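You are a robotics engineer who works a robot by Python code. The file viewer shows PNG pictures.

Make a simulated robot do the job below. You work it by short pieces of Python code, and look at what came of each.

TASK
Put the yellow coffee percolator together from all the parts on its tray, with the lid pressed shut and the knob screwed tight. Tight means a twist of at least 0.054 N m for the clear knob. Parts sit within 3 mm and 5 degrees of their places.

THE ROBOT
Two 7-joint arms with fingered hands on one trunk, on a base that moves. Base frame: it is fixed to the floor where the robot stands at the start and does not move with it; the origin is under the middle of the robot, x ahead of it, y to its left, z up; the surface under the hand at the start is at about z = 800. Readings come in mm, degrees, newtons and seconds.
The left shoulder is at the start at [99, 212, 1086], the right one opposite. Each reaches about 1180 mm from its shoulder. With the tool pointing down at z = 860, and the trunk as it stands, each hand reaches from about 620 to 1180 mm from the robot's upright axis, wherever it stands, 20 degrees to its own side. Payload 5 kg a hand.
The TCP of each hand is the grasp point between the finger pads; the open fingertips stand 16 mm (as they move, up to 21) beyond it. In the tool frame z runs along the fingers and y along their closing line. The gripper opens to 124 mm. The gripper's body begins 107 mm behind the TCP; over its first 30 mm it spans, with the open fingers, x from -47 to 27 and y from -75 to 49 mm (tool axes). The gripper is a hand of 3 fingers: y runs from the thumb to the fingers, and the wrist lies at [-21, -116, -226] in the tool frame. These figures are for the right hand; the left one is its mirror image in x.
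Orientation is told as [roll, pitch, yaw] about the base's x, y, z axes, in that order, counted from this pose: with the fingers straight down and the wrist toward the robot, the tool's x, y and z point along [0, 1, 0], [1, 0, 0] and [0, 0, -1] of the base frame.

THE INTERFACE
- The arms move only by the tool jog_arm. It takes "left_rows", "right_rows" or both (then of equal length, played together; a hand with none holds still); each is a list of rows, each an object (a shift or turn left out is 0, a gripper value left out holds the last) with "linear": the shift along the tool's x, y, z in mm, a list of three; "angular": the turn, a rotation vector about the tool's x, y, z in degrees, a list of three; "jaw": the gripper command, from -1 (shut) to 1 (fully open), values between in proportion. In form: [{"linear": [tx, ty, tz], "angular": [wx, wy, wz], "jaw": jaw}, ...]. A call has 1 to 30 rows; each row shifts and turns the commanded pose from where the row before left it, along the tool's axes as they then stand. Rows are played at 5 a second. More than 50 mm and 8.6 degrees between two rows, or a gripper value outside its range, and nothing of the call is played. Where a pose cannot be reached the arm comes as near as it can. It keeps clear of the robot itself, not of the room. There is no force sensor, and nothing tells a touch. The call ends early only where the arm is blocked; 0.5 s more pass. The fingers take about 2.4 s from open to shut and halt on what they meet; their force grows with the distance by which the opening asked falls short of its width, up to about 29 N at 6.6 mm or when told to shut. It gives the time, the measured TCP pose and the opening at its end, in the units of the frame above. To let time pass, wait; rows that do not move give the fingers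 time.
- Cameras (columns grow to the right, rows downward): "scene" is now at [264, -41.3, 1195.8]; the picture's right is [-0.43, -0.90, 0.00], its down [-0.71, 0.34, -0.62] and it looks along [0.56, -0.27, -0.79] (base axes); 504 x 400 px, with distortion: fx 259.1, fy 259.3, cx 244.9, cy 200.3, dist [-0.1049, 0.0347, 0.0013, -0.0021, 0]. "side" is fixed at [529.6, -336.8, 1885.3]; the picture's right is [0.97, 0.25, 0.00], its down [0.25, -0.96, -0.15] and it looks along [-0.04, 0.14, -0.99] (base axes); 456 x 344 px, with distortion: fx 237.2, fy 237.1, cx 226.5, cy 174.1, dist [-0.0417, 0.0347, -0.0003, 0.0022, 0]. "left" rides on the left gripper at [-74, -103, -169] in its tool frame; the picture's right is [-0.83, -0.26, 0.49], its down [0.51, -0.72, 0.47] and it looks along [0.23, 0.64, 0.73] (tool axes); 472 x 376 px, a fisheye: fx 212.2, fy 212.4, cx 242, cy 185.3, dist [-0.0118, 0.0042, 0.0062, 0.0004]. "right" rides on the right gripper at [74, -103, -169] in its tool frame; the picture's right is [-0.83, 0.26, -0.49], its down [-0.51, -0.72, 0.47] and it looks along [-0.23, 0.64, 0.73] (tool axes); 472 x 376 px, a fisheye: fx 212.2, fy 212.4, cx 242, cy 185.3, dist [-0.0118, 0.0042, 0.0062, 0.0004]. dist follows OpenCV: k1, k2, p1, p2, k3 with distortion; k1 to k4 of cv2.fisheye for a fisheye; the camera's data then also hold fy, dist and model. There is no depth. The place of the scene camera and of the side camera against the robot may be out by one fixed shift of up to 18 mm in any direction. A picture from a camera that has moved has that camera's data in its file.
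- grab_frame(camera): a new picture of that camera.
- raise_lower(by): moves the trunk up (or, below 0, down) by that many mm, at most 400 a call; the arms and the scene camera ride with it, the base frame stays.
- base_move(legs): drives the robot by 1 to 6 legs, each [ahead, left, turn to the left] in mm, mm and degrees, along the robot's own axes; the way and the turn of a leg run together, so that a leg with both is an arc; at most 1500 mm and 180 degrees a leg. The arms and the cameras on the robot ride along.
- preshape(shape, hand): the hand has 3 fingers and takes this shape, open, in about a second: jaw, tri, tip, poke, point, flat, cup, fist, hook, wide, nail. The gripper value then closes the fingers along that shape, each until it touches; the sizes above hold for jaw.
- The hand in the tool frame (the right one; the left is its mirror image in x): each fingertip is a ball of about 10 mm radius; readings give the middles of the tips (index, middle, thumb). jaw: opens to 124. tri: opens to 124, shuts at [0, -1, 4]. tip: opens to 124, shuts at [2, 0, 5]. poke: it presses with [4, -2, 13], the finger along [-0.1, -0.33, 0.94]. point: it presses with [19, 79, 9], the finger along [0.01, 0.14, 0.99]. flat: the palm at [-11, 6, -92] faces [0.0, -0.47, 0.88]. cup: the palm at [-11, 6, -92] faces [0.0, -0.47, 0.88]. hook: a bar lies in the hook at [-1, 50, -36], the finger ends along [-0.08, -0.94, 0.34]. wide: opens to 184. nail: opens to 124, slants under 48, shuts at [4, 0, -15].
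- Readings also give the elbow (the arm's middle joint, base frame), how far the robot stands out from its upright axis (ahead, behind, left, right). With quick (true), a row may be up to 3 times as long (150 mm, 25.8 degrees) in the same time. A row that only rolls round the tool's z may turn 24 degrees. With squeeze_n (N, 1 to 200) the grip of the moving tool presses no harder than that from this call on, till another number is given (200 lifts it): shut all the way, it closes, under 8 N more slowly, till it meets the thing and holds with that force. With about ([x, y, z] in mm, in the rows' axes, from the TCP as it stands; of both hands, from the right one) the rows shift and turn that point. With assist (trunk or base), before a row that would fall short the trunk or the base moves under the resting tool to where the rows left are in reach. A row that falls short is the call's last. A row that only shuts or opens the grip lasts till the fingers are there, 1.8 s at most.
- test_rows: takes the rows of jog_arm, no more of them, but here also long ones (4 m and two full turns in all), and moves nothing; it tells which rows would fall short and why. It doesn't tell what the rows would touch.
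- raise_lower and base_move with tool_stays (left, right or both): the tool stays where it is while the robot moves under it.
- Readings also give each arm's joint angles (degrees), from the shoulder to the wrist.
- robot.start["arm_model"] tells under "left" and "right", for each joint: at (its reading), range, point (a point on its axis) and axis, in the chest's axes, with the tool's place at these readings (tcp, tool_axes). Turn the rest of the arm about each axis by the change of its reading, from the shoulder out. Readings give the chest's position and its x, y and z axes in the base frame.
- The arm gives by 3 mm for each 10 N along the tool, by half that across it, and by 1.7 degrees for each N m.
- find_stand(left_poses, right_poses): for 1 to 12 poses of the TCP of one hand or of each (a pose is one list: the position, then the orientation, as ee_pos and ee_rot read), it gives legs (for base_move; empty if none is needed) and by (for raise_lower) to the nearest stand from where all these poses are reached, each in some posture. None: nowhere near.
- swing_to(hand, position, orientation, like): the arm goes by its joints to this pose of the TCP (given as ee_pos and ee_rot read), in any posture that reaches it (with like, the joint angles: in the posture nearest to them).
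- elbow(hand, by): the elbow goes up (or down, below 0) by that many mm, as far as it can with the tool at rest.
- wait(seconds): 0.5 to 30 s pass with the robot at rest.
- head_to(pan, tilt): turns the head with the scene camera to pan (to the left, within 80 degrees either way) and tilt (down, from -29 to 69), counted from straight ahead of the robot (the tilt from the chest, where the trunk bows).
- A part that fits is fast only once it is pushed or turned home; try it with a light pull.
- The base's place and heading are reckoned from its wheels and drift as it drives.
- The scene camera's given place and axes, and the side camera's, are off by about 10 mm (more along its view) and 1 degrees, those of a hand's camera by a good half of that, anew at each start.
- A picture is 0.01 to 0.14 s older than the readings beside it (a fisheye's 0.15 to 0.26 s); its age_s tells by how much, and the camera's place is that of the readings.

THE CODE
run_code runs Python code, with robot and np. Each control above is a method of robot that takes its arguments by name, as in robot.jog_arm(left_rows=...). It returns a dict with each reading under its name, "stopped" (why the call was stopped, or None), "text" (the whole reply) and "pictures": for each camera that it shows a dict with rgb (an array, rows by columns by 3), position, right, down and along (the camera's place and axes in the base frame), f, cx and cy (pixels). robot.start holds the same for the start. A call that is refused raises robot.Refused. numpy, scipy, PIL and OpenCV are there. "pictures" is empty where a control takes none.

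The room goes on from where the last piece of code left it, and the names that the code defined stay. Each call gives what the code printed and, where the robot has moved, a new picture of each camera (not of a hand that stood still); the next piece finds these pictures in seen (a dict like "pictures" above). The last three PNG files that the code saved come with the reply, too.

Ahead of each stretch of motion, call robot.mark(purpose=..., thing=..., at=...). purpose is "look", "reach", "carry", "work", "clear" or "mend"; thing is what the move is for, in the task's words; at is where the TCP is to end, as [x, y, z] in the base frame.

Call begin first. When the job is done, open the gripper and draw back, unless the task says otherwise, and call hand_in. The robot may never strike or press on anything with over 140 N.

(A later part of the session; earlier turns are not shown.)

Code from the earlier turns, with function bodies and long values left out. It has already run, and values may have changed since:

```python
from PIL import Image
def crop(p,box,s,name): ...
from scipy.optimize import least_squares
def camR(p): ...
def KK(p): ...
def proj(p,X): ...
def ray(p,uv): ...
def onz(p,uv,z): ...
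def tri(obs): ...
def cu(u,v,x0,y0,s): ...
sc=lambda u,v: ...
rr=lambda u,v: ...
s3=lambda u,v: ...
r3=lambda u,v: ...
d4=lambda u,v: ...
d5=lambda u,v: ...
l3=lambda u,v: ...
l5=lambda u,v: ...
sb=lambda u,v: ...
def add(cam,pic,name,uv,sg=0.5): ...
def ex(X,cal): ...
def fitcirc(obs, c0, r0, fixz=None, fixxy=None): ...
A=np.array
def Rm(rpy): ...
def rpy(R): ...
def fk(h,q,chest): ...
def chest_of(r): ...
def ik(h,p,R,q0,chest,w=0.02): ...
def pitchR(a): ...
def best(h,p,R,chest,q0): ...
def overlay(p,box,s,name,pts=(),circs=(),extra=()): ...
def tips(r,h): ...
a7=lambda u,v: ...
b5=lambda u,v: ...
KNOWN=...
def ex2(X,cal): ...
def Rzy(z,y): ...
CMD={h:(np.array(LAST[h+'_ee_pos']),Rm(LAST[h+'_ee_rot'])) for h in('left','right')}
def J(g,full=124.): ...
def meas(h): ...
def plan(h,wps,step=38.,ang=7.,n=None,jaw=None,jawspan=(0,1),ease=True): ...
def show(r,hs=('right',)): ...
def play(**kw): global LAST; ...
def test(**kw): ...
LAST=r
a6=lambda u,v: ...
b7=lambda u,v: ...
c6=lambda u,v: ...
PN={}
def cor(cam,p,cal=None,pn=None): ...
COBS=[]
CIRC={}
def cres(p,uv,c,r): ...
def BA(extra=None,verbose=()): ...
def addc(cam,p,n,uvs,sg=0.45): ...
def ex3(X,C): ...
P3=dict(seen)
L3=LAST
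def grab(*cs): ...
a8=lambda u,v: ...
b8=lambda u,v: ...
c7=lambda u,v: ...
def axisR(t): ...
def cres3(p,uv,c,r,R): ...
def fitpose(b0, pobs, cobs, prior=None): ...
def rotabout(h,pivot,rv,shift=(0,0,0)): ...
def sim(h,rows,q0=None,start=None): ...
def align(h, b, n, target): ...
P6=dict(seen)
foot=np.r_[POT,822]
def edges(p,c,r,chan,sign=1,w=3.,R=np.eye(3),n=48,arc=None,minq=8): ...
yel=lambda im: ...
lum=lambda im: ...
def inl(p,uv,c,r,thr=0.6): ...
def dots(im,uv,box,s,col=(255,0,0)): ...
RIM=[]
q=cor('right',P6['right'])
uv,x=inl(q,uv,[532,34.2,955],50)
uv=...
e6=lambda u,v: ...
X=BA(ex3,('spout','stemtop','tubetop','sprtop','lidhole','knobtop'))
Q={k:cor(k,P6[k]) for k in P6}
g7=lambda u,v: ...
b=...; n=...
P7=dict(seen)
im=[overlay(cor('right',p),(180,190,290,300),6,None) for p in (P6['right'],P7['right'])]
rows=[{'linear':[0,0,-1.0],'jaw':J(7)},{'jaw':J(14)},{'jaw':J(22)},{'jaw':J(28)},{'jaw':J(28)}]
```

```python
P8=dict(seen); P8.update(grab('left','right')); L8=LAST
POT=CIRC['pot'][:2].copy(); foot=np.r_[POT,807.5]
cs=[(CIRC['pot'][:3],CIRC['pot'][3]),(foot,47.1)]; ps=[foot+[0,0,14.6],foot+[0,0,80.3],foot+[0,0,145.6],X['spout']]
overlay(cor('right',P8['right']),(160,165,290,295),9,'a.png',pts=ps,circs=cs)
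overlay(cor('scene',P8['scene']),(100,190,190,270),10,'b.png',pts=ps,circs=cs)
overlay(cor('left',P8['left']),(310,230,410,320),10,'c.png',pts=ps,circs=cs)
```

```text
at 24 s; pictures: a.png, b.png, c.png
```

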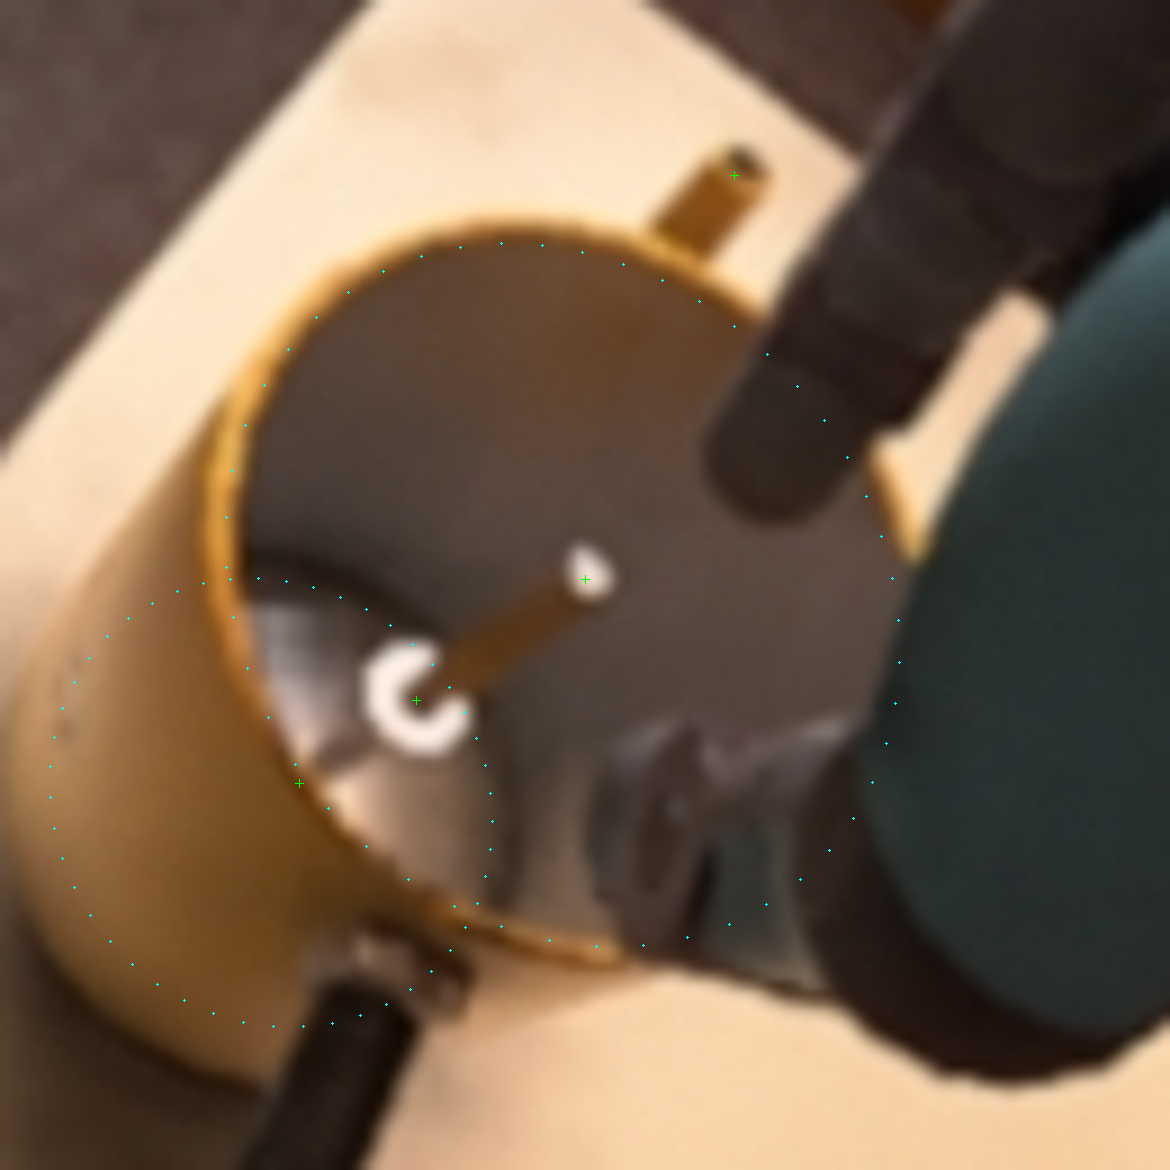

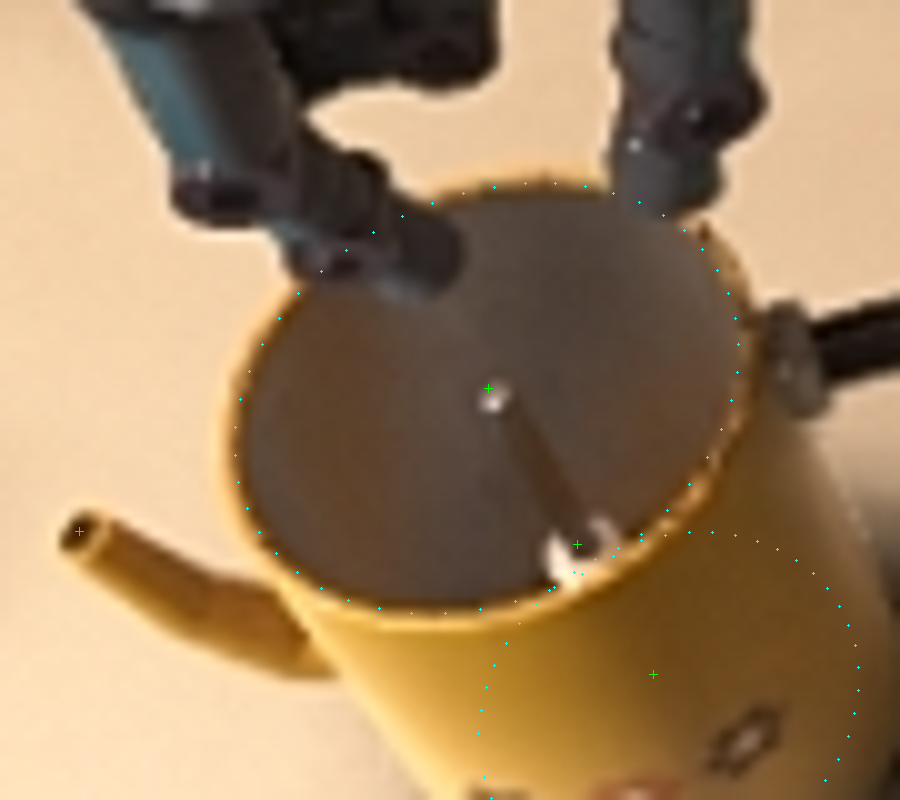

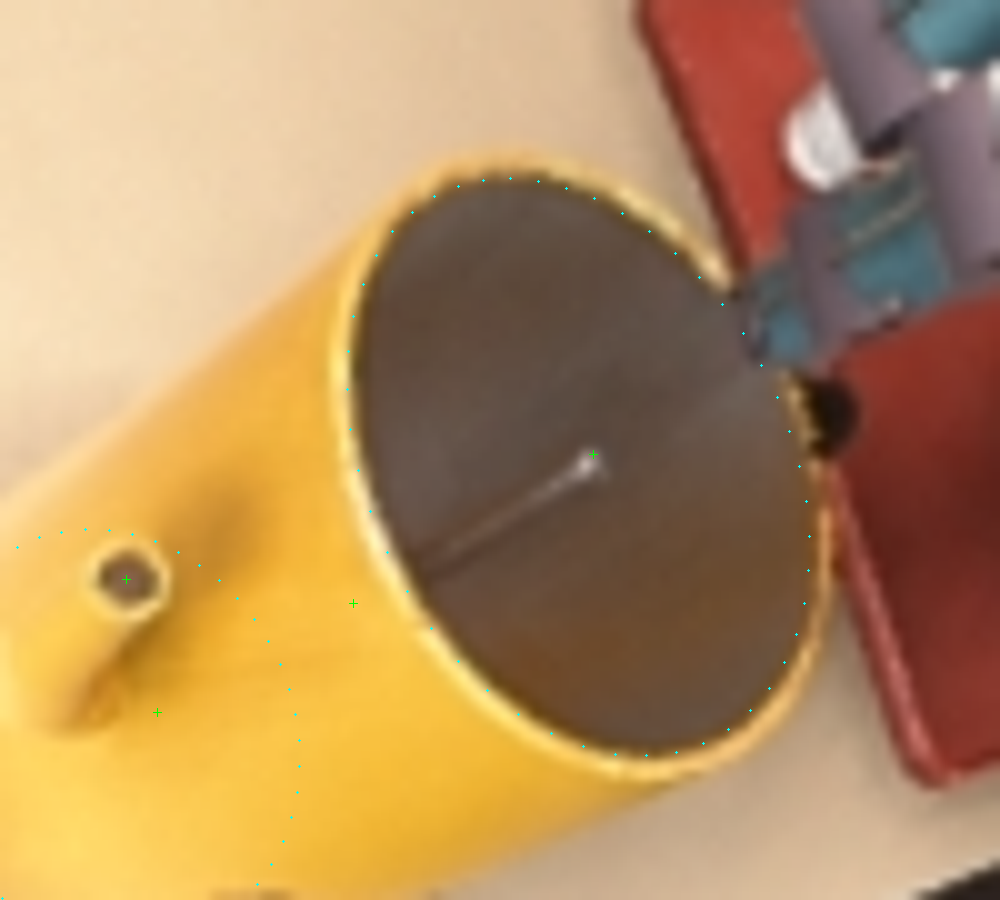

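```python
def addrim(cam,p,w=2.5,n=60):
    q=cor(cam,p); c=CIRC['pot']; uv=edges(q,c[:3],c[3],yel,1,w=w,n=n); uv,x=inl(q,uv,c[:3],c[3]); print(cam,len(uv),x); addc(cam,p,'pot',uv,0.6)
for cam in('right','scene','left'): addrim(cam,P8[cam])
h9=lambda u,v:cu(u,v,160,165,9); i10=lambda u,v:cu(u,v,100,190,10); j10=lambda u,v:cu(u,v,310,230,10)
add('right',P8['right'],'top2',h9(588,576),0.35); add('scene',P8['scene'],'top2',i10(494,397),0.35); add('left',P8['left'],'top2',j10(590,463),0.35)
add('right',P8['right'],'col2',h9(418,698),0.25); add('scene',P8['scene'],'col2',i10(582,553),0.35)
add('right',P8['right'],'spout',h9(742,165),0.4); add('scene',P8['scene'],'spout',i10(80,531),0.35); add('left',P8['left'],'spout',j10(128,578),0.3)
def ex4(X,C): return ex3(X,C)+list((X['top2']-X['col2']-[0,0,65])/[0.5,0.5,1.5])
X=BA(ex4,('top2','col2','spout','tubetop'))
```

```text
right 36 [534.71  38.97  51.58]
scene 52 [532.81  37.27  50.44]
left 48 [532.94  36.64  51.18]
scene [  0.04   0.13  -0.87 -16.67  18.19   3.56] [0.09 0.1  0.07 1.23 1.12 0.92]
side [-0.48  0.2  -0.26  4.94 -8.67 -7.07] [0.3  0.28 0.14 5.24 5.6  3.05]
left [-0.19  0.47  0.11  0.29 -1.48  1.4 ] [0.13 0.13 0.12 1.56 1.13 1.27]
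right [ 0.13 -0.14 -0.41  3.77 -3.6   4.19] [0.12 0.12 0.12 0.7  0.7  0.91]
top2 [532.7  37.4 951.8] [0.8 0.8 1.2] [('ri', -0.2, -0.0), ('sc', -0.1, -0.1), ('le', -0.1, -0.1)]
col2 [532.7  37.5 886.1] [0.9 0.8 1.5] [('ri', -0.0, -0.1), ('sc', 0.1, -0.2)]
spout [545.5 124.  942.6] [0.9 0.9 1.2] [('si', -0.4, 0.1), ('sc', -0.6, -0.2), ('sc', -0.2, 0.1), ('le', 0.2, 0.1), ('ri', -0.1, 0.3), ('sc', -0.1, -0.1), ('le', -0.1, -0.0), ('le', -0.1, 0.2), ('sc', 0.0, -0.2), ('ri', 0.2, 0.3), ('sc', -0.0, 0.1), ('le', 0.1, 0.1)]
tubetop [ 437.4 -374.4  863. ] [0.7 0.6 1. ] [('sc', 0.2, -0.0), ('ri', 0.3, 0.1), ('si', -0.2, 0.1), ('sc', 0.0, 0.2), ('ri', -0.1, -0.1), ('le', -0.1, -0.3), ('le', 0.1, -0.0)]
bask [ 437.4 -374.4  846.4   48.2] [0.7 0.6 1.  0.2] [('sc', 0.36), ('ri', 0.41), ('ri', 0.24)]
foot [ 537.7 -564.7  806.3   47.2] [0.7 0.5 1.1 0.2] [('sc', 0.31), ('ri', 0.18), ('ri', 0.34)]
lid [ 410.4 -530.   815.    57.9] [0.6 0.6 1.1 0.2] [('sc', 0.45), ('ri', 0.26), ('ri', 0.21)]
pot [533.2  37.5 954.6  50.9] [0.8 0.7 1.1 0.2] [('sc', 0.32), ('sc', 0.19), ('le', 0.14), ('le', 0.1), ('sc', 0.24), ('ri', 0.27), ('ri', 0.18), ('sc', 0.23), ('le', 0.13)]
spr [ 568.  -398.5  808.3   50. ] [0.8 0.6 1.1 0.2] [('sc', 0.38), ('ri', 0.18), ('ri', 0.49)]
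cost 111.15192201863562 635
at 24 s; pictures: none, as the robot has not moved
```

```python
def tcp_for(pt,R,off): return np.array(pt,float)-R@np.array(off,float)
Rg=Rm([0,-2.5,75]); pg=tcp_for([437.4,-374.4,852],Rg,[1.5,-0.8,4.3]); print(pg)
rows=plan('right',[([505,-130,1003],[0,-1,82]),([448,-345,935],Rg),(pg+[0,0,35],Rg),(pg,Rg)],step=36,jaw=J(36),jawspan=(0,0.5))
print(len(rows)); print([ (el.round()) for q,el,e in sim('right',rows)][::3]); t=test(right_rows=rows)
if 'every row' in t:
    robot.mark(purpose="reach",thing="coffee basket",at=pg.round(1).tolist())
    play(right_rows=rows); print(tips(LAST,'right'))
    P9=grab('right','scene'); L9=LAST
    near=[X[k] for k in ('tubetop','sprtop','lidhole','knobtop')]
    overlay(cor('right',P9['right']),(160,160,310,320),7,'a.png',pts=near+list(tips(LAST,'right')),circs=[(CIRC[k][:3],CIRC[k][3]) for k in CIRC])
```

```text
[ 439.01 -374.2   856.33]
15
[array([ 357., -439.,  983.]), array([ 285., -525.,  999.]), array([ 186., -601., 1034.]), array([  77., -635., 1060.]), array([   7., -618., 1035.])]
every row is in reach
right fingertips at the last pose, as now bent (base frame): [[445.0, -351.0, 851.0], [450.0, -385.0, 913.0], [433.0, -398.0, 852.0]]
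t 27.3 stopped None
right [440.1, -375.2, 856.4] [-0.2, -2.5, 75.1] cmd [ 439.  -374.2  856.3] [-0.  -2.5 75. ] gap 33.5 [[1.0, 27.5, 5.3], [-13.0, -4.6, -56.4], [0.4, -27.5, 3.4]] q [1.5, 58.1, 13.6, 121.4, 92.1, -74.1, -58.2] elbow [0.9, -622.1, 1045.2]
[[ 446.28 -348.17  852.3 ]
 [ 450.66 -385.31  912.59]
 [ 432.7  -401.51  851.8 ]]
at 27 s; pictures: scene, right, side, a.png
```

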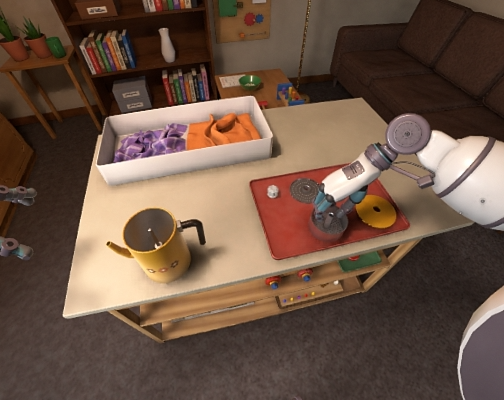

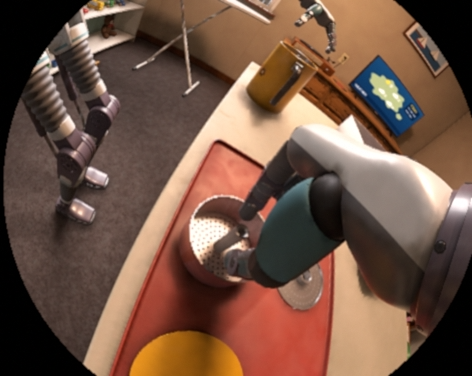

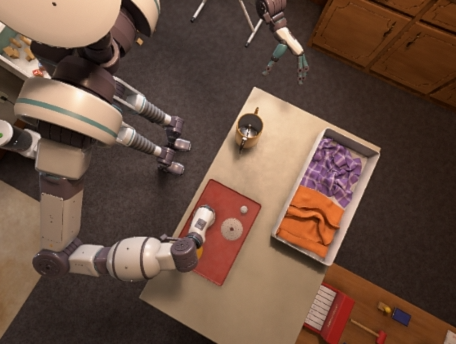

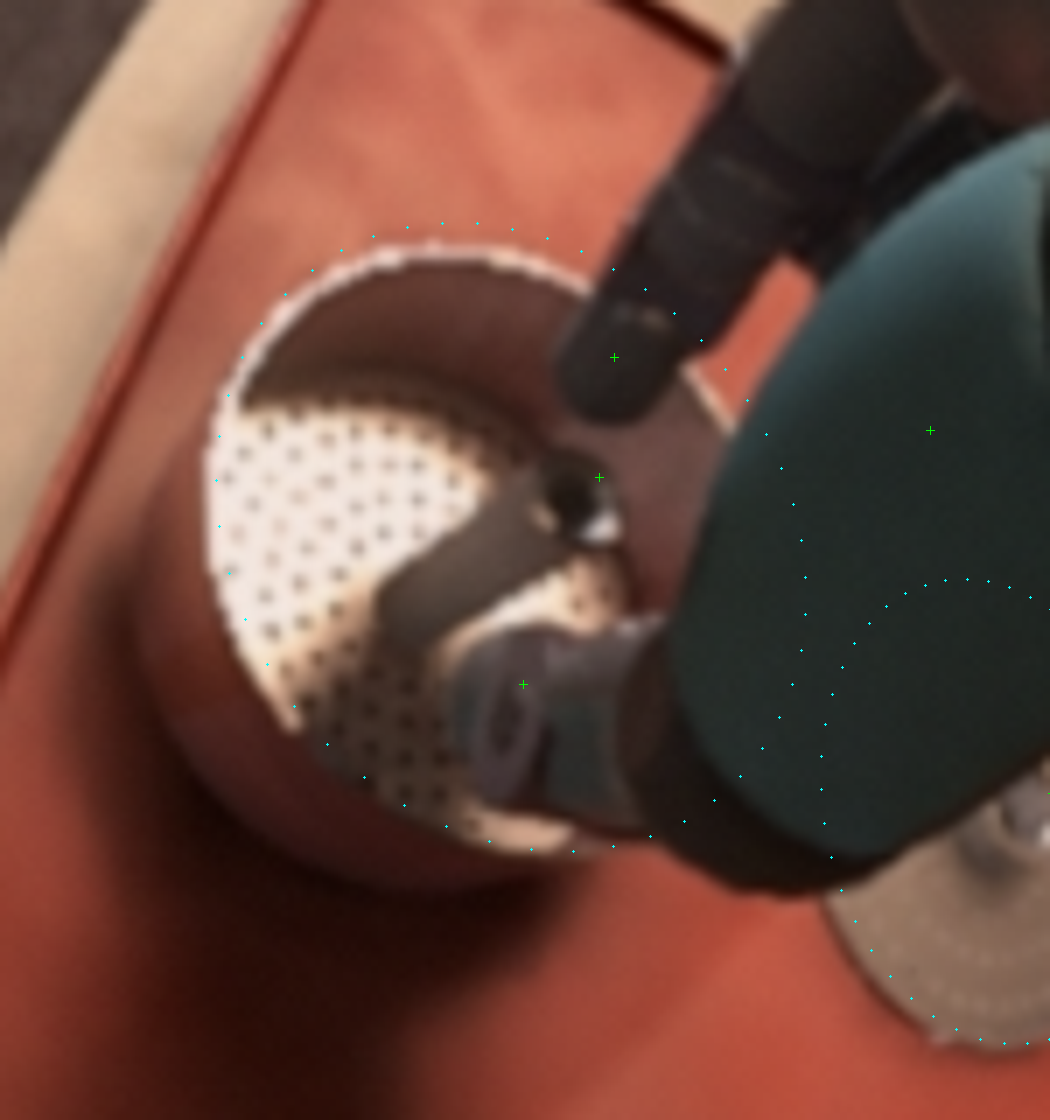

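```python
k7=lambda u,v:cu(u,v,160,160,7)
add('right',P9['right'],'tubetop',k7(575,499),0.35)
addc('right',P9['right'],'bask',[k7(*q) for q in [(203,470),(225,385),(275,315),(350,260),(440,242),(530,258),(590,290),(725,410),(215,590),(280,715),(500,852),(560,855)]],0.5)
addc('right',P9['right'],'spr',[k7(*q) for q in [(828,905),(870,985),(930,1037),(1000,1053)]],0.5)
KNOWN.append(('right',P9['right'],tips(L9,'right')[0],k7(611,370),1.0))
X=BA(ex4,('top2','tubetop','sprtop','lidhole'));print(PN[id(P9['right'])])
overlay(cor('scene',P9['scene']),(290,170,380,255),10,'b.png',pts=[X['tubetop']]+list(tips(LAST,'right')),circs=[(CIRC[k][:3],CIRC[k][3]) for k in CIRC])
q=cor('right',P9['right'],pn=np.zeros(6)); print(onz(q,k7(575,499),861),onz(q,k7(575,499),863))
```

```text
scene [  0.05   0.2   -0.89 -16.41  18.62   3.23] [0.09 0.1  0.07 1.22 1.1  0.9 ]
side [-0.45  0.2  -0.22  5.   -9.36 -7.76] [0.3  0.28 0.14 5.22 5.6  3.04]
left [-0.18  0.53  0.06 -0.7  -1.83  0.68] [0.13 0.12 0.11 1.53 1.1  1.25]
right [ 0.12 -0.19 -0.26  3.76 -3.97  3.96] [0.12 0.11 0.11 0.63 0.65 0.86]
top2 [532.9  38.1 951.2] [0.8 0.8 1.2] [('ri', -0.2, 0.0), ('sc', -0.1, -0.2), ('le', -0.2, -0.2)]
tubetop [ 437.2 -374.7  861. ] [0.6 0.6 0.9] [('sc', 0.1, 0.4), ('ri', 0.5, 0.3), ('si', -0.3, 0.2), ('sc', 0.1, 0.4), ('ri', -0.2, 0.2), ('le', -0.2, -0.1), ('le', -0.1, 0.1), ('ri', 0.5, -0.4)]
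sprtop [ 568.3 -398.7  818.7] [0.7 0.6 1.1] [('sc', 0.2, 0.2), ('ri', -0.3, 0.0), ('si', -0.0, 0.1), ('sc', -0.4, 0.0), ('ri', 0.0, -0.2)]
lidhole [ 410.5 -530.5  822.8] [0.6 0.5 1.1] [('sc', 0.3, 0.4), ('ri', 0.2, -0.1), ('si', -0.1, 0.0), ('sc', 0.2, -0.1), ('ri', 0.1, 0.0), ('le', -0.0, -0.2), ('le', -0.0, -0.1)]
bask [ 437.3 -374.7  845.    47.8] [0.6 0.5 0.9 0.2] [('sc', 0.32), ('ri', 0.51), ('ri', 0.34), ('ri', 0.48)]
foot [ 538.2 -565.   804.9   47.3] [0.6 0.5 1.1 0.2] [('sc', 0.31), ('ri', 0.16), ('ri', 0.38)]
lid [ 410.5 -530.6  813.5   58.1] [0.6 0.5 1.  0.2] [('sc', 0.43), ('ri', 0.26), ('ri', 0.21)]
pot [533.4  38.1 954.1  51. ] [0.7 0.7 1.  0.2] [('sc', 0.31), ('sc', 0.19), ('le', 0.14), ('le', 0.1), ('sc', 0.26), ('ri', 0.26), ('ri', 0.2), ('sc', 0.25), ('le', 0.13)]
spr [ 568.3 -398.6  806.9   50.1] [0.7 0.6 1.  0.2] [('sc', 0.37), ('ri', 0.18), ('ri', 0.48), ('ri', 0.23)]
cost 134.0651159347651 655
[-0.14 -0.13  0.03  0.91 -0.88 -0.5 ]
[ 435.14 -376.99  861.  ] [ 433.98 -378.01  863.  ]
at 27 s; pictures: b.png
```

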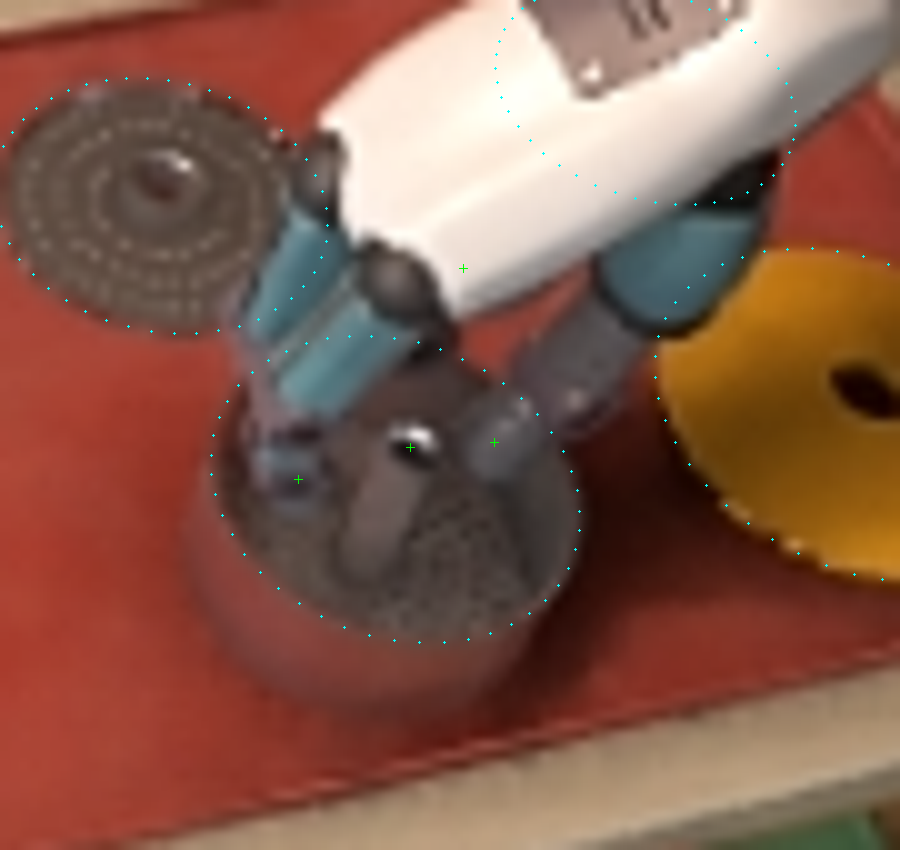

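```python
robot.mark(purpose="reach",thing="coffee basket",at=[438,-376,854])
rows=plan('right',[(CMD['right'][0]+[-1.8,-0.7,-2.5],None)],n=1,jaw=J(27))+[{'jaw':-1}]
play(right_rows=rows,squeeze_n=14); print(tips(LAST,'right'))
P10=grab('right'); L10=LAST
overlay(cor('right',P10['right']),(160,160,310,320),7,'a.png',pts=[X['tubetop']]+list(tips(LAST,'right')),circs=[(CIRC[k][:3],CIRC[k][3]) for k in CIRC])
```

```text
t 29.4 stopped None
right [437.5, -375.2, 853.5] [-0.3, -2.4, 75.1] cmd [ 437.2 -374.9  853.8] [-0.  -2.5 75. ] gap 9.8 [[3.4, 13.1, 4.4], [-11.3, -3.6, -65.1], [-1.8, -15.4, 3.1]] q [0.9, 57.9, 13.9, 121.6, 91.9, -74.0, -58.4] elbow [-2.3, -623.0, 1043.7]
[[ 437.65 -361.5   849.63]
 [ 446.46 -384.13  918.45]
 [ 435.33 -390.41  849.77]]
at 29 s; pictures: scene, right, side, a.png
```

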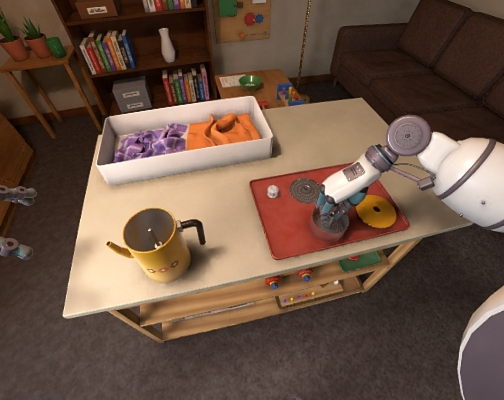

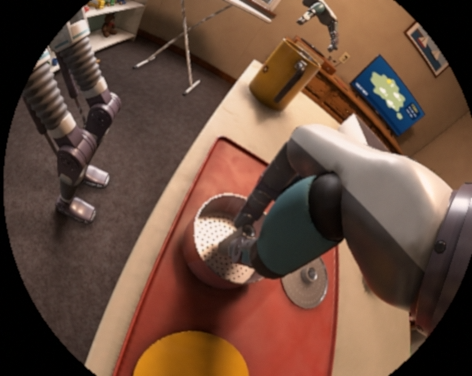

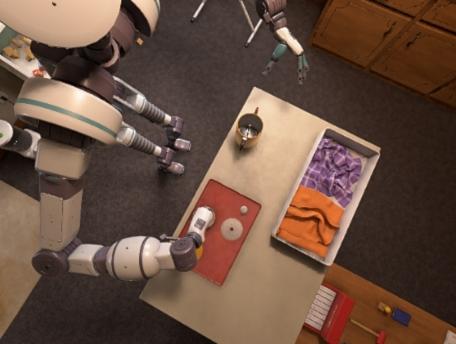

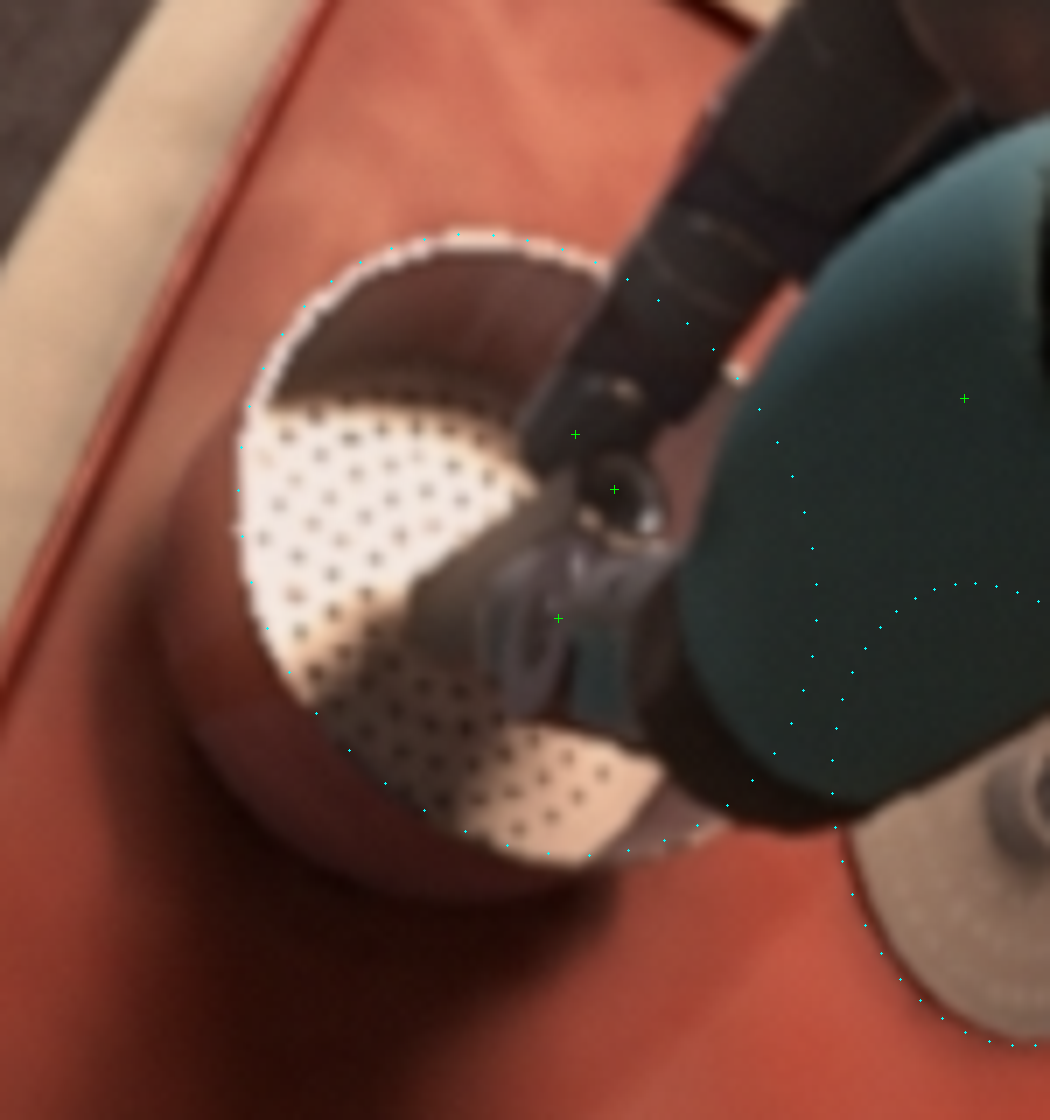

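```python
Rp=Rm([0,-2.5,85]); pp=tcp_for([*X['top2'][:2],1016],Rp,[0.8,-1.1,3.8]); print(pp)
rows=plan('right',[(CMD['right'][0]+[0,0,35],None),([465,-270,1000],[0,-2.5,78]),([520,-60,1032],[0,-2.5,83]),(pp,Rp)],step=34)
print(len(rows)); t=test(right_rows=rows)
if 'every row' in t:
    robot.mark(purpose="carry",thing="coffee basket",at=pp.round(1).tolist())
    play(right_rows=rows); print(tips(LAST,'right'))
```

```text
[ 533.83   38.95 1019.84]
17
every row is in reach
right fingertips at the last pose, as now bent (base frame): [[533.0, 50.0, 1016.0], [546.0, 30.0, 1085.0], [535.0, 22.0, 1017.0]]
t 33.3 stopped None
right [534.4, 36.6, 1019.9] [-0.2, -2.4, 85.1] cmd [ 533.8   38.9 1019.8] [-0.  -2.5 85. ] gap 9.9 [[2.7, 12.9, 5.3], [-12.4, -2.6, -70.6], [-0.1, -16.0, 2.8]] q [67.0, 28.3, -41.6, 123.3, 73.1, -88.1, -13.5] elbow [378.8, -418.3, 992.9]
[[ 532.85   49.89 1015.14]
 [ 546.03   30.03 1090.37]
 [ 533.15   20.78 1016.43]]
at 33 s; pictures: scene, right, side
```

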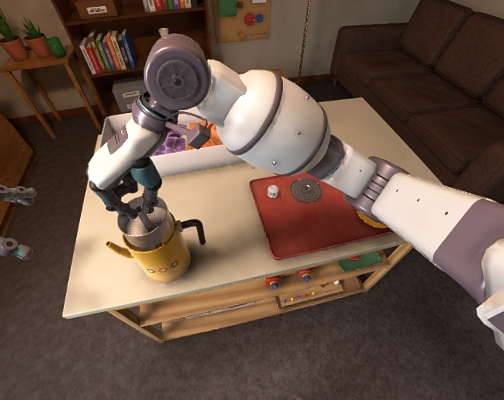

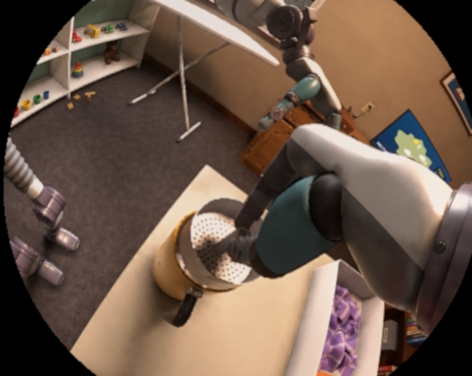

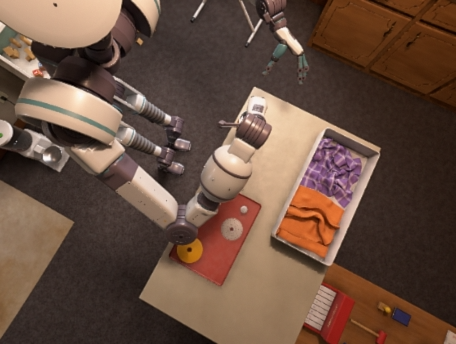

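```python
P11=grab('right','scene','left'); L11=LAST
tp=tips(LAST,'right'); mid=(tp[0]+tp[2])/2; print(mid)
bb=np.r_[mid[:2],LAST['right_ee_pos'][2]-50.5]
cs=[(CIRC['pot'][:3],CIRC['pot'][3]),(bb,47.5),(bb+[0,0,42],47.5)]; ps=[bb+[0,0,58],X['spout']]
overlay(cor('right',P11['right']),(160,165,300,310),8,'a.png',pts=ps,circs=cs)
overlay(cor('scene',P11['scene']),(95,165,195,265),10,'b.png',pts=ps,circs=cs)
overlay(cor('left',P11['left']),(310,220,440,320),9,'c.png',pts=ps,circs=cs)
```

```text
[ 533.     35.34 1015.78]
at 33 s; pictures: a.png, b.png, c.png
```

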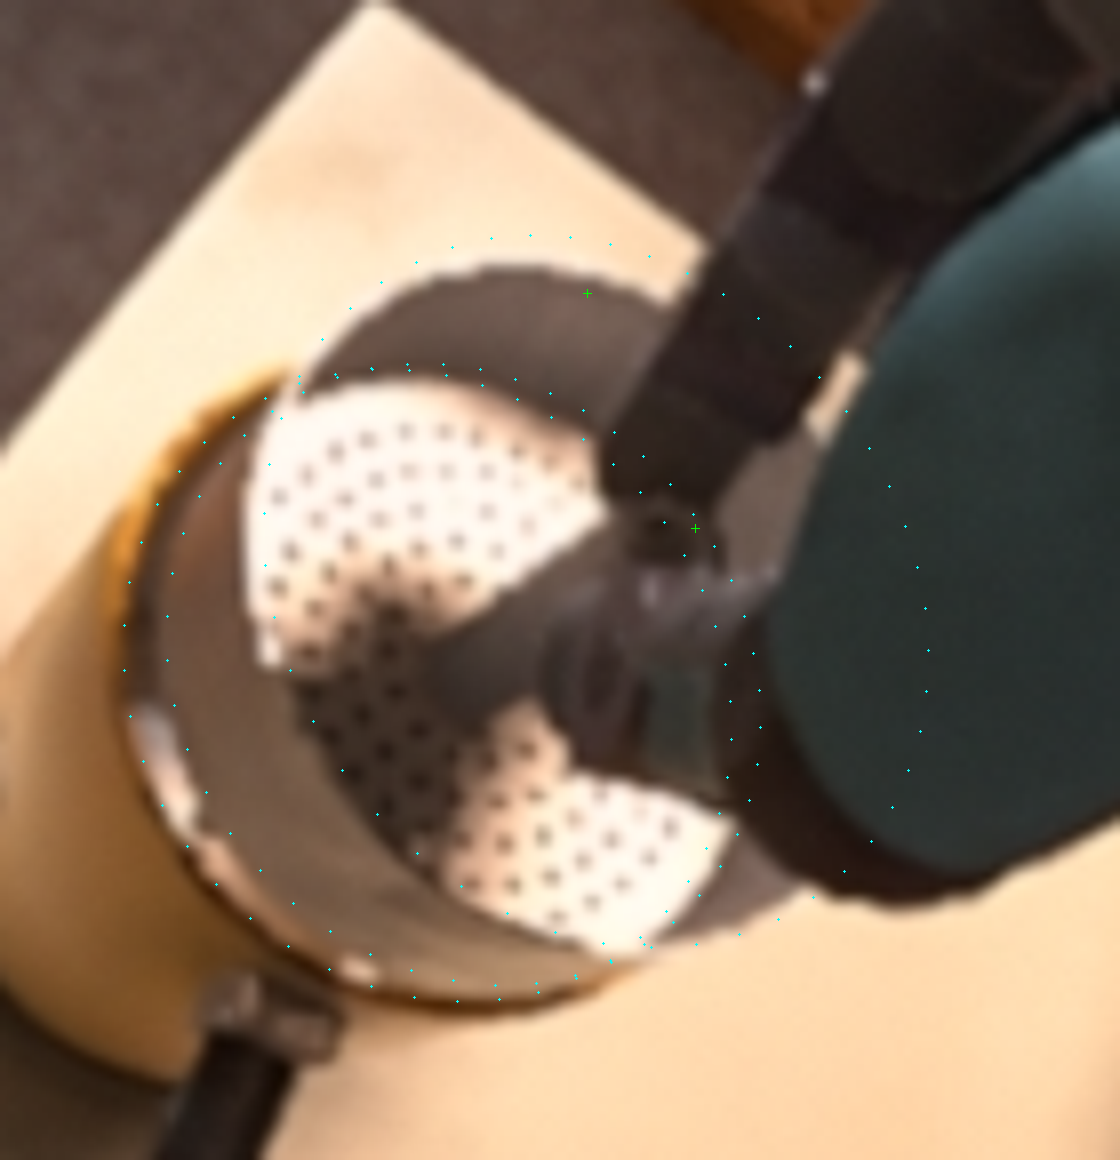

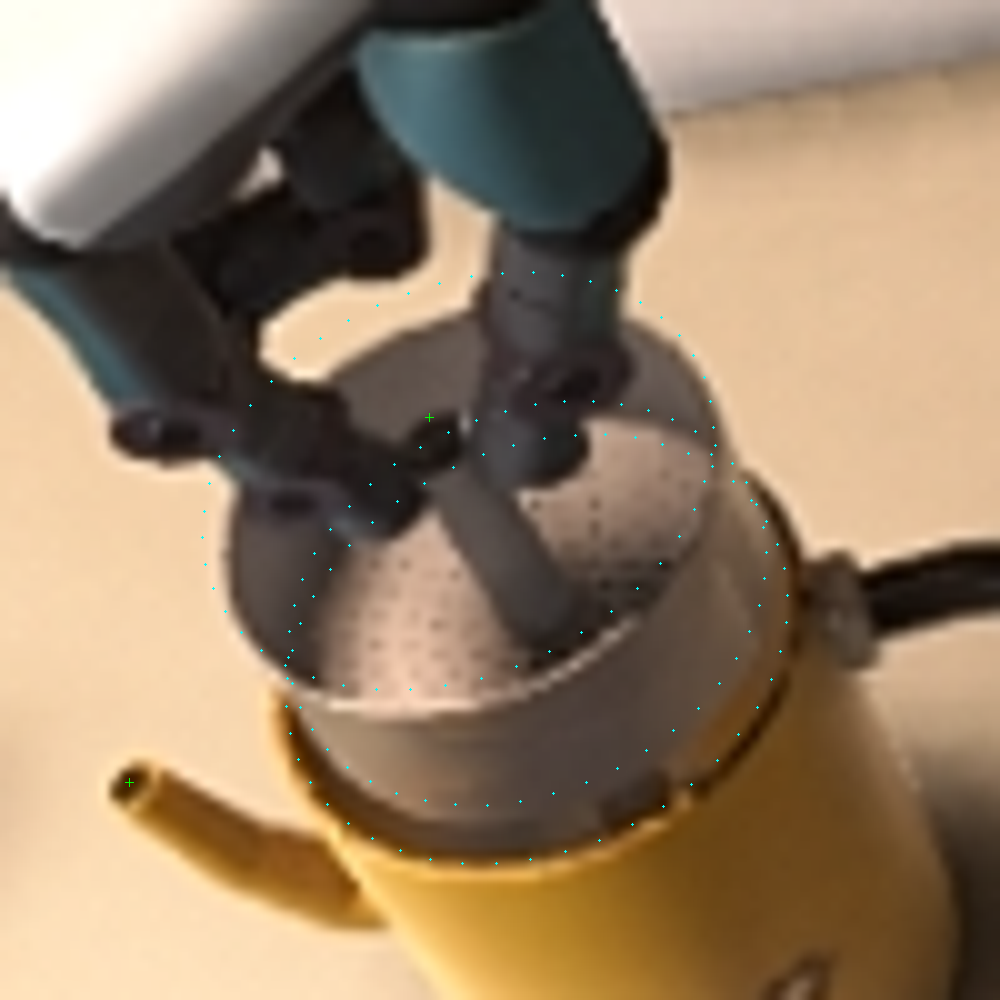

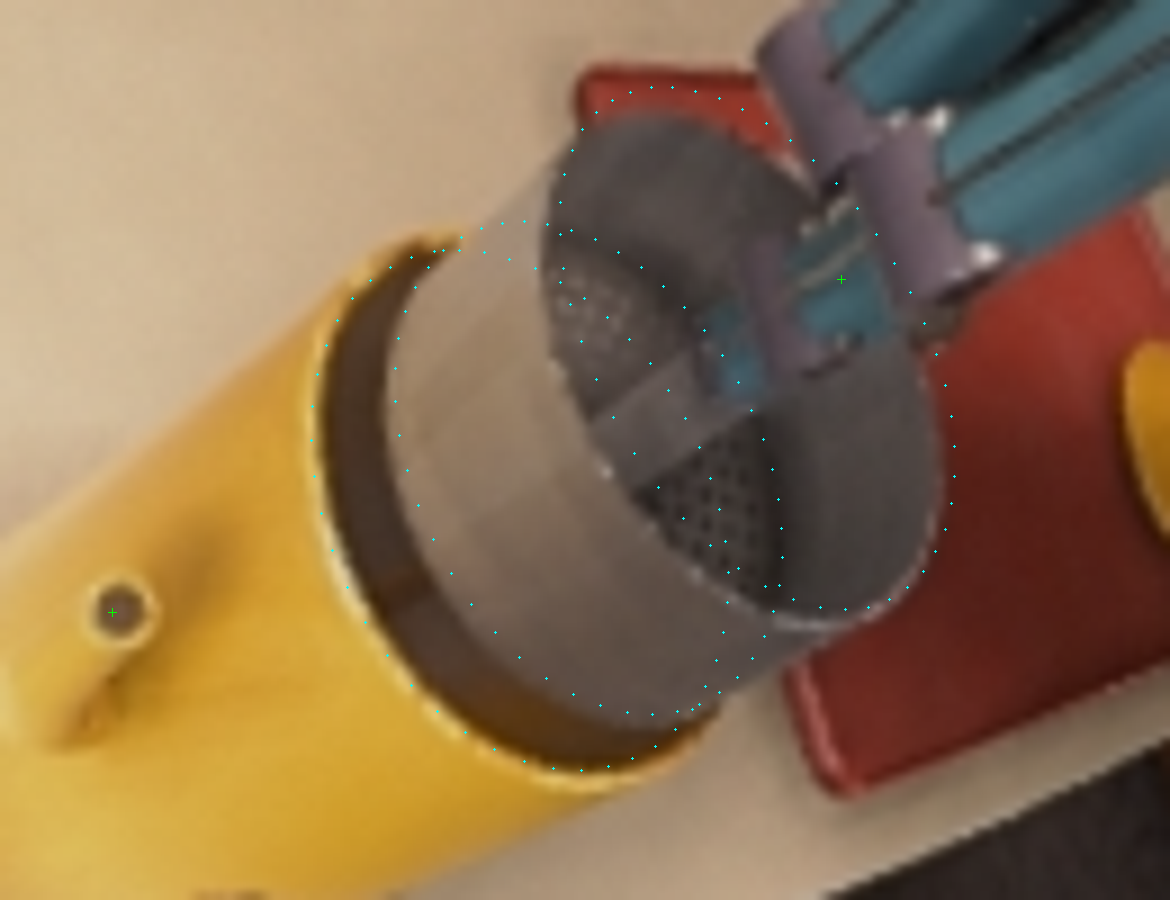

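```python
def fixpic(cam,p,pts=(),w=2.5,arcs=None,rim=None):
    """per-picture pose error from the pot's rim and known points"""
    c=CIRC['pot']; PN.pop(id(p),None); q=cor(cam,p)
    if rim is None:
        uv=np.vstack([e for e in [edges(q,c[:3],c[3],yel,1,w=w,n=max(4,int((a[1]-a[0])/6)),arc=a) for a in (arcs or [(0,354)])] if len(e)])
    else: uv=np.array(rim)
    sg=np.repeat([0.1,0.6] if cam!='scene' else [0.03,0.5],3)
    def f(x):
        q=cor(cam,p,pn=x); r=list(np.tanh(cres(q,uv,c[:3],c[3])/1.0)/0.5) if len(uv) else []
        for Xk,u in pts: r+=list((proj(q,Xk)[0]-u)/0.3)
        return np.r_[r,x/sg]
    s=least_squares(f,np.zeros(6)); PN[id(p)]=s.x; KEEP.append(p); print(cam,len(uv),s.x,round(s.cost,1)); return cor(cam,p)
KEEP=[]
m8=lambda u,v:cu(u,v,160,165,8); n10=lambda u,v:cu(u,v,95,165,10); o9=lambda u,v:cu(u,v,310,220,9)
Q={'right':fixpic('right',P11['right'],arcs=[(100,175)]),'scene':fixpic('scene',P11['scene'],[(X['spout'],n10(131,784))],arcs=[(95,190)]),'left':fixpic('left',P11['left'],[(X['spout'],o9(120,610))],arcs=[(0,180)])}
rimobs=[(Q['right'],[m8(*q) for q in [(243,520),(275,405),(350,315),(430,265),(520,250),(610,268),(670,295),(255,650),(300,745),(360,820),(450,900),(600,955),(700,942),(800,893)]]),
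(Q['scene'],[n10(*q) for q in [(228,570),(238,500),(335,378),(420,328),(475,308),(630,315),(695,370),(722,450),(700,540),(620,640),(520,700),(400,720),(300,700),(245,640)]]),
(Q['left'],[o9(*q) for q in [(541,250),(565,160),(650,110),(730,130),(800,185),(925,370),(944,480),(920,580),(830,630),(740,610),(660,545),(590,450),(552,350)]])]
botobs=[(Q['left'],[o9(*q) for q in [(385,400),(395,320),(430,265),(405,510),(460,610),(540,690),(640,730)]]),(Q['scene'],[n10(*q) for q in [(310,750),(380,815),(480,842),(580,825)]]),(Q['right'],[m8(*q) for q in [(155,640),(175,535),(225,445),(175,770)]])]
def fitb(x):
    R=axisR(x[3:5]); r=[]
    for p,uv in rimobs: r+=list(cres3(p,np.array(uv),x[:3]+R[:,2]*x[6],x[5],R))
    for p,uv in botobs: r+=list(cres3(p,np.array(uv),x[:3],x[7],R)*.7)
    r+=list(proj(Q['scene'],x[:3]+R[:,2]*(x[6]+16))[0]-n10(434,441))+list(proj(Q['right'],x[:3]+R[:,2]*(x[6]+16))[0]-m8(667,535))
    return np.array(r)
s=least_squares(fitb,np.r_[bb,0,0,47.5,42,47.5]); print(s.x,np.sqrt(np.mean(s.fun**2)),np.sqrt(np.diag(np.linalg.inv(s.jac.T@s.jac)))*.4); print(s.fun[-4:])
b,n=s.x[:3],axisR(s.x[3:5])[:,2]; print(X['top2'],CIRC['pot'])
```

```text
right 6 [ 0.01 -0.    0.    0.01  0.09 -0.01] 0.0
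scene 15 [-0.    0.01 -0.   -0.22 -0.07 -0.1 ] 0.8
left 30 [-0.    0.1  -0.04 -0.61  0.14  0.23] 7.2
[531.84  34.8  965.11  -1.08   0.59  47.63  39.8   48.18] 0.573888953043264 [0.25 0.23 0.76 0.26 0.32 0.11 0.78 0.37]
[ 0.69  0.12 -0.49  0.54]
[532.95  38.09 951.2 ] [533.37  38.12 954.08  51.01]
at 33 s; pictures: none, as the robot has not moved
```

```python
T2=X['top2'][:2].copy()
p1,R1=align('right',b,n,[*T2,956.5]); print(p1,rpy(R1))
robot.mark(purpose="carry",thing="coffee basket",at=[535,41,941])
play(right_rows=plan('right',[(p1,R1)],n=3))
P12=grab('right','scene','left'); L12=LAST
bb=np.r_[T2,956.5]
cs=[(CIRC['pot'][:3],CIRC['pot'][3]),(bb,48),(bb+[0,0,39.8],47.6)]; ps=[bb+[0,0,56],X['spout']]
Q={'right':cor('right',P12['right']),'scene':fixpic('scene',P12['scene'],[(X['spout'],n10(131,784))],arcs=[(95,190)]),'left':fixpic('left',P12['left'],[(X['spout'],o9(120,610))],arcs=[(0,180)])}
overlay(Q['right'],(160,165,300,310),8,'a.png',pts=ps,circs=cs)
overlay(Q['scene'],(95,165,195,265),10,'b.png',pts=ps,circs=cs)
overlay(Q['left'],(310,220,440,320),9,'c.png',pts=ps,circs=cs)
```

```text
[ 534.37   41.2  1011.32] [-0.5  -3.62 85.03]
t 34.3 stopped None
right [535.1, 38.5, 1012.1] [-0.6, -3.7, 85.2] cmd [ 534.4   41.2 1011.3] [-0.5 -3.6 85. ] gap 9.9 [[2.7, 12.9, 5.3], [-12.4, -2.6, -70.6], [-0.1, -16.0, 2.8]] q [65.6, 28.6, -41.5, 123.4, 72.4, -86.4, -14.7] elbow [372.2, -421.2, 986.1]
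scene 15 [-0.    0.   -0.   -0.1  -0.09 -0.05] 0.5
left 30 [-0.01  0.07 -0.03 -0.49  0.11  0.11] 9.6
at 34 s; pictures: scene, right, side, a.png, b.png, c.png
```

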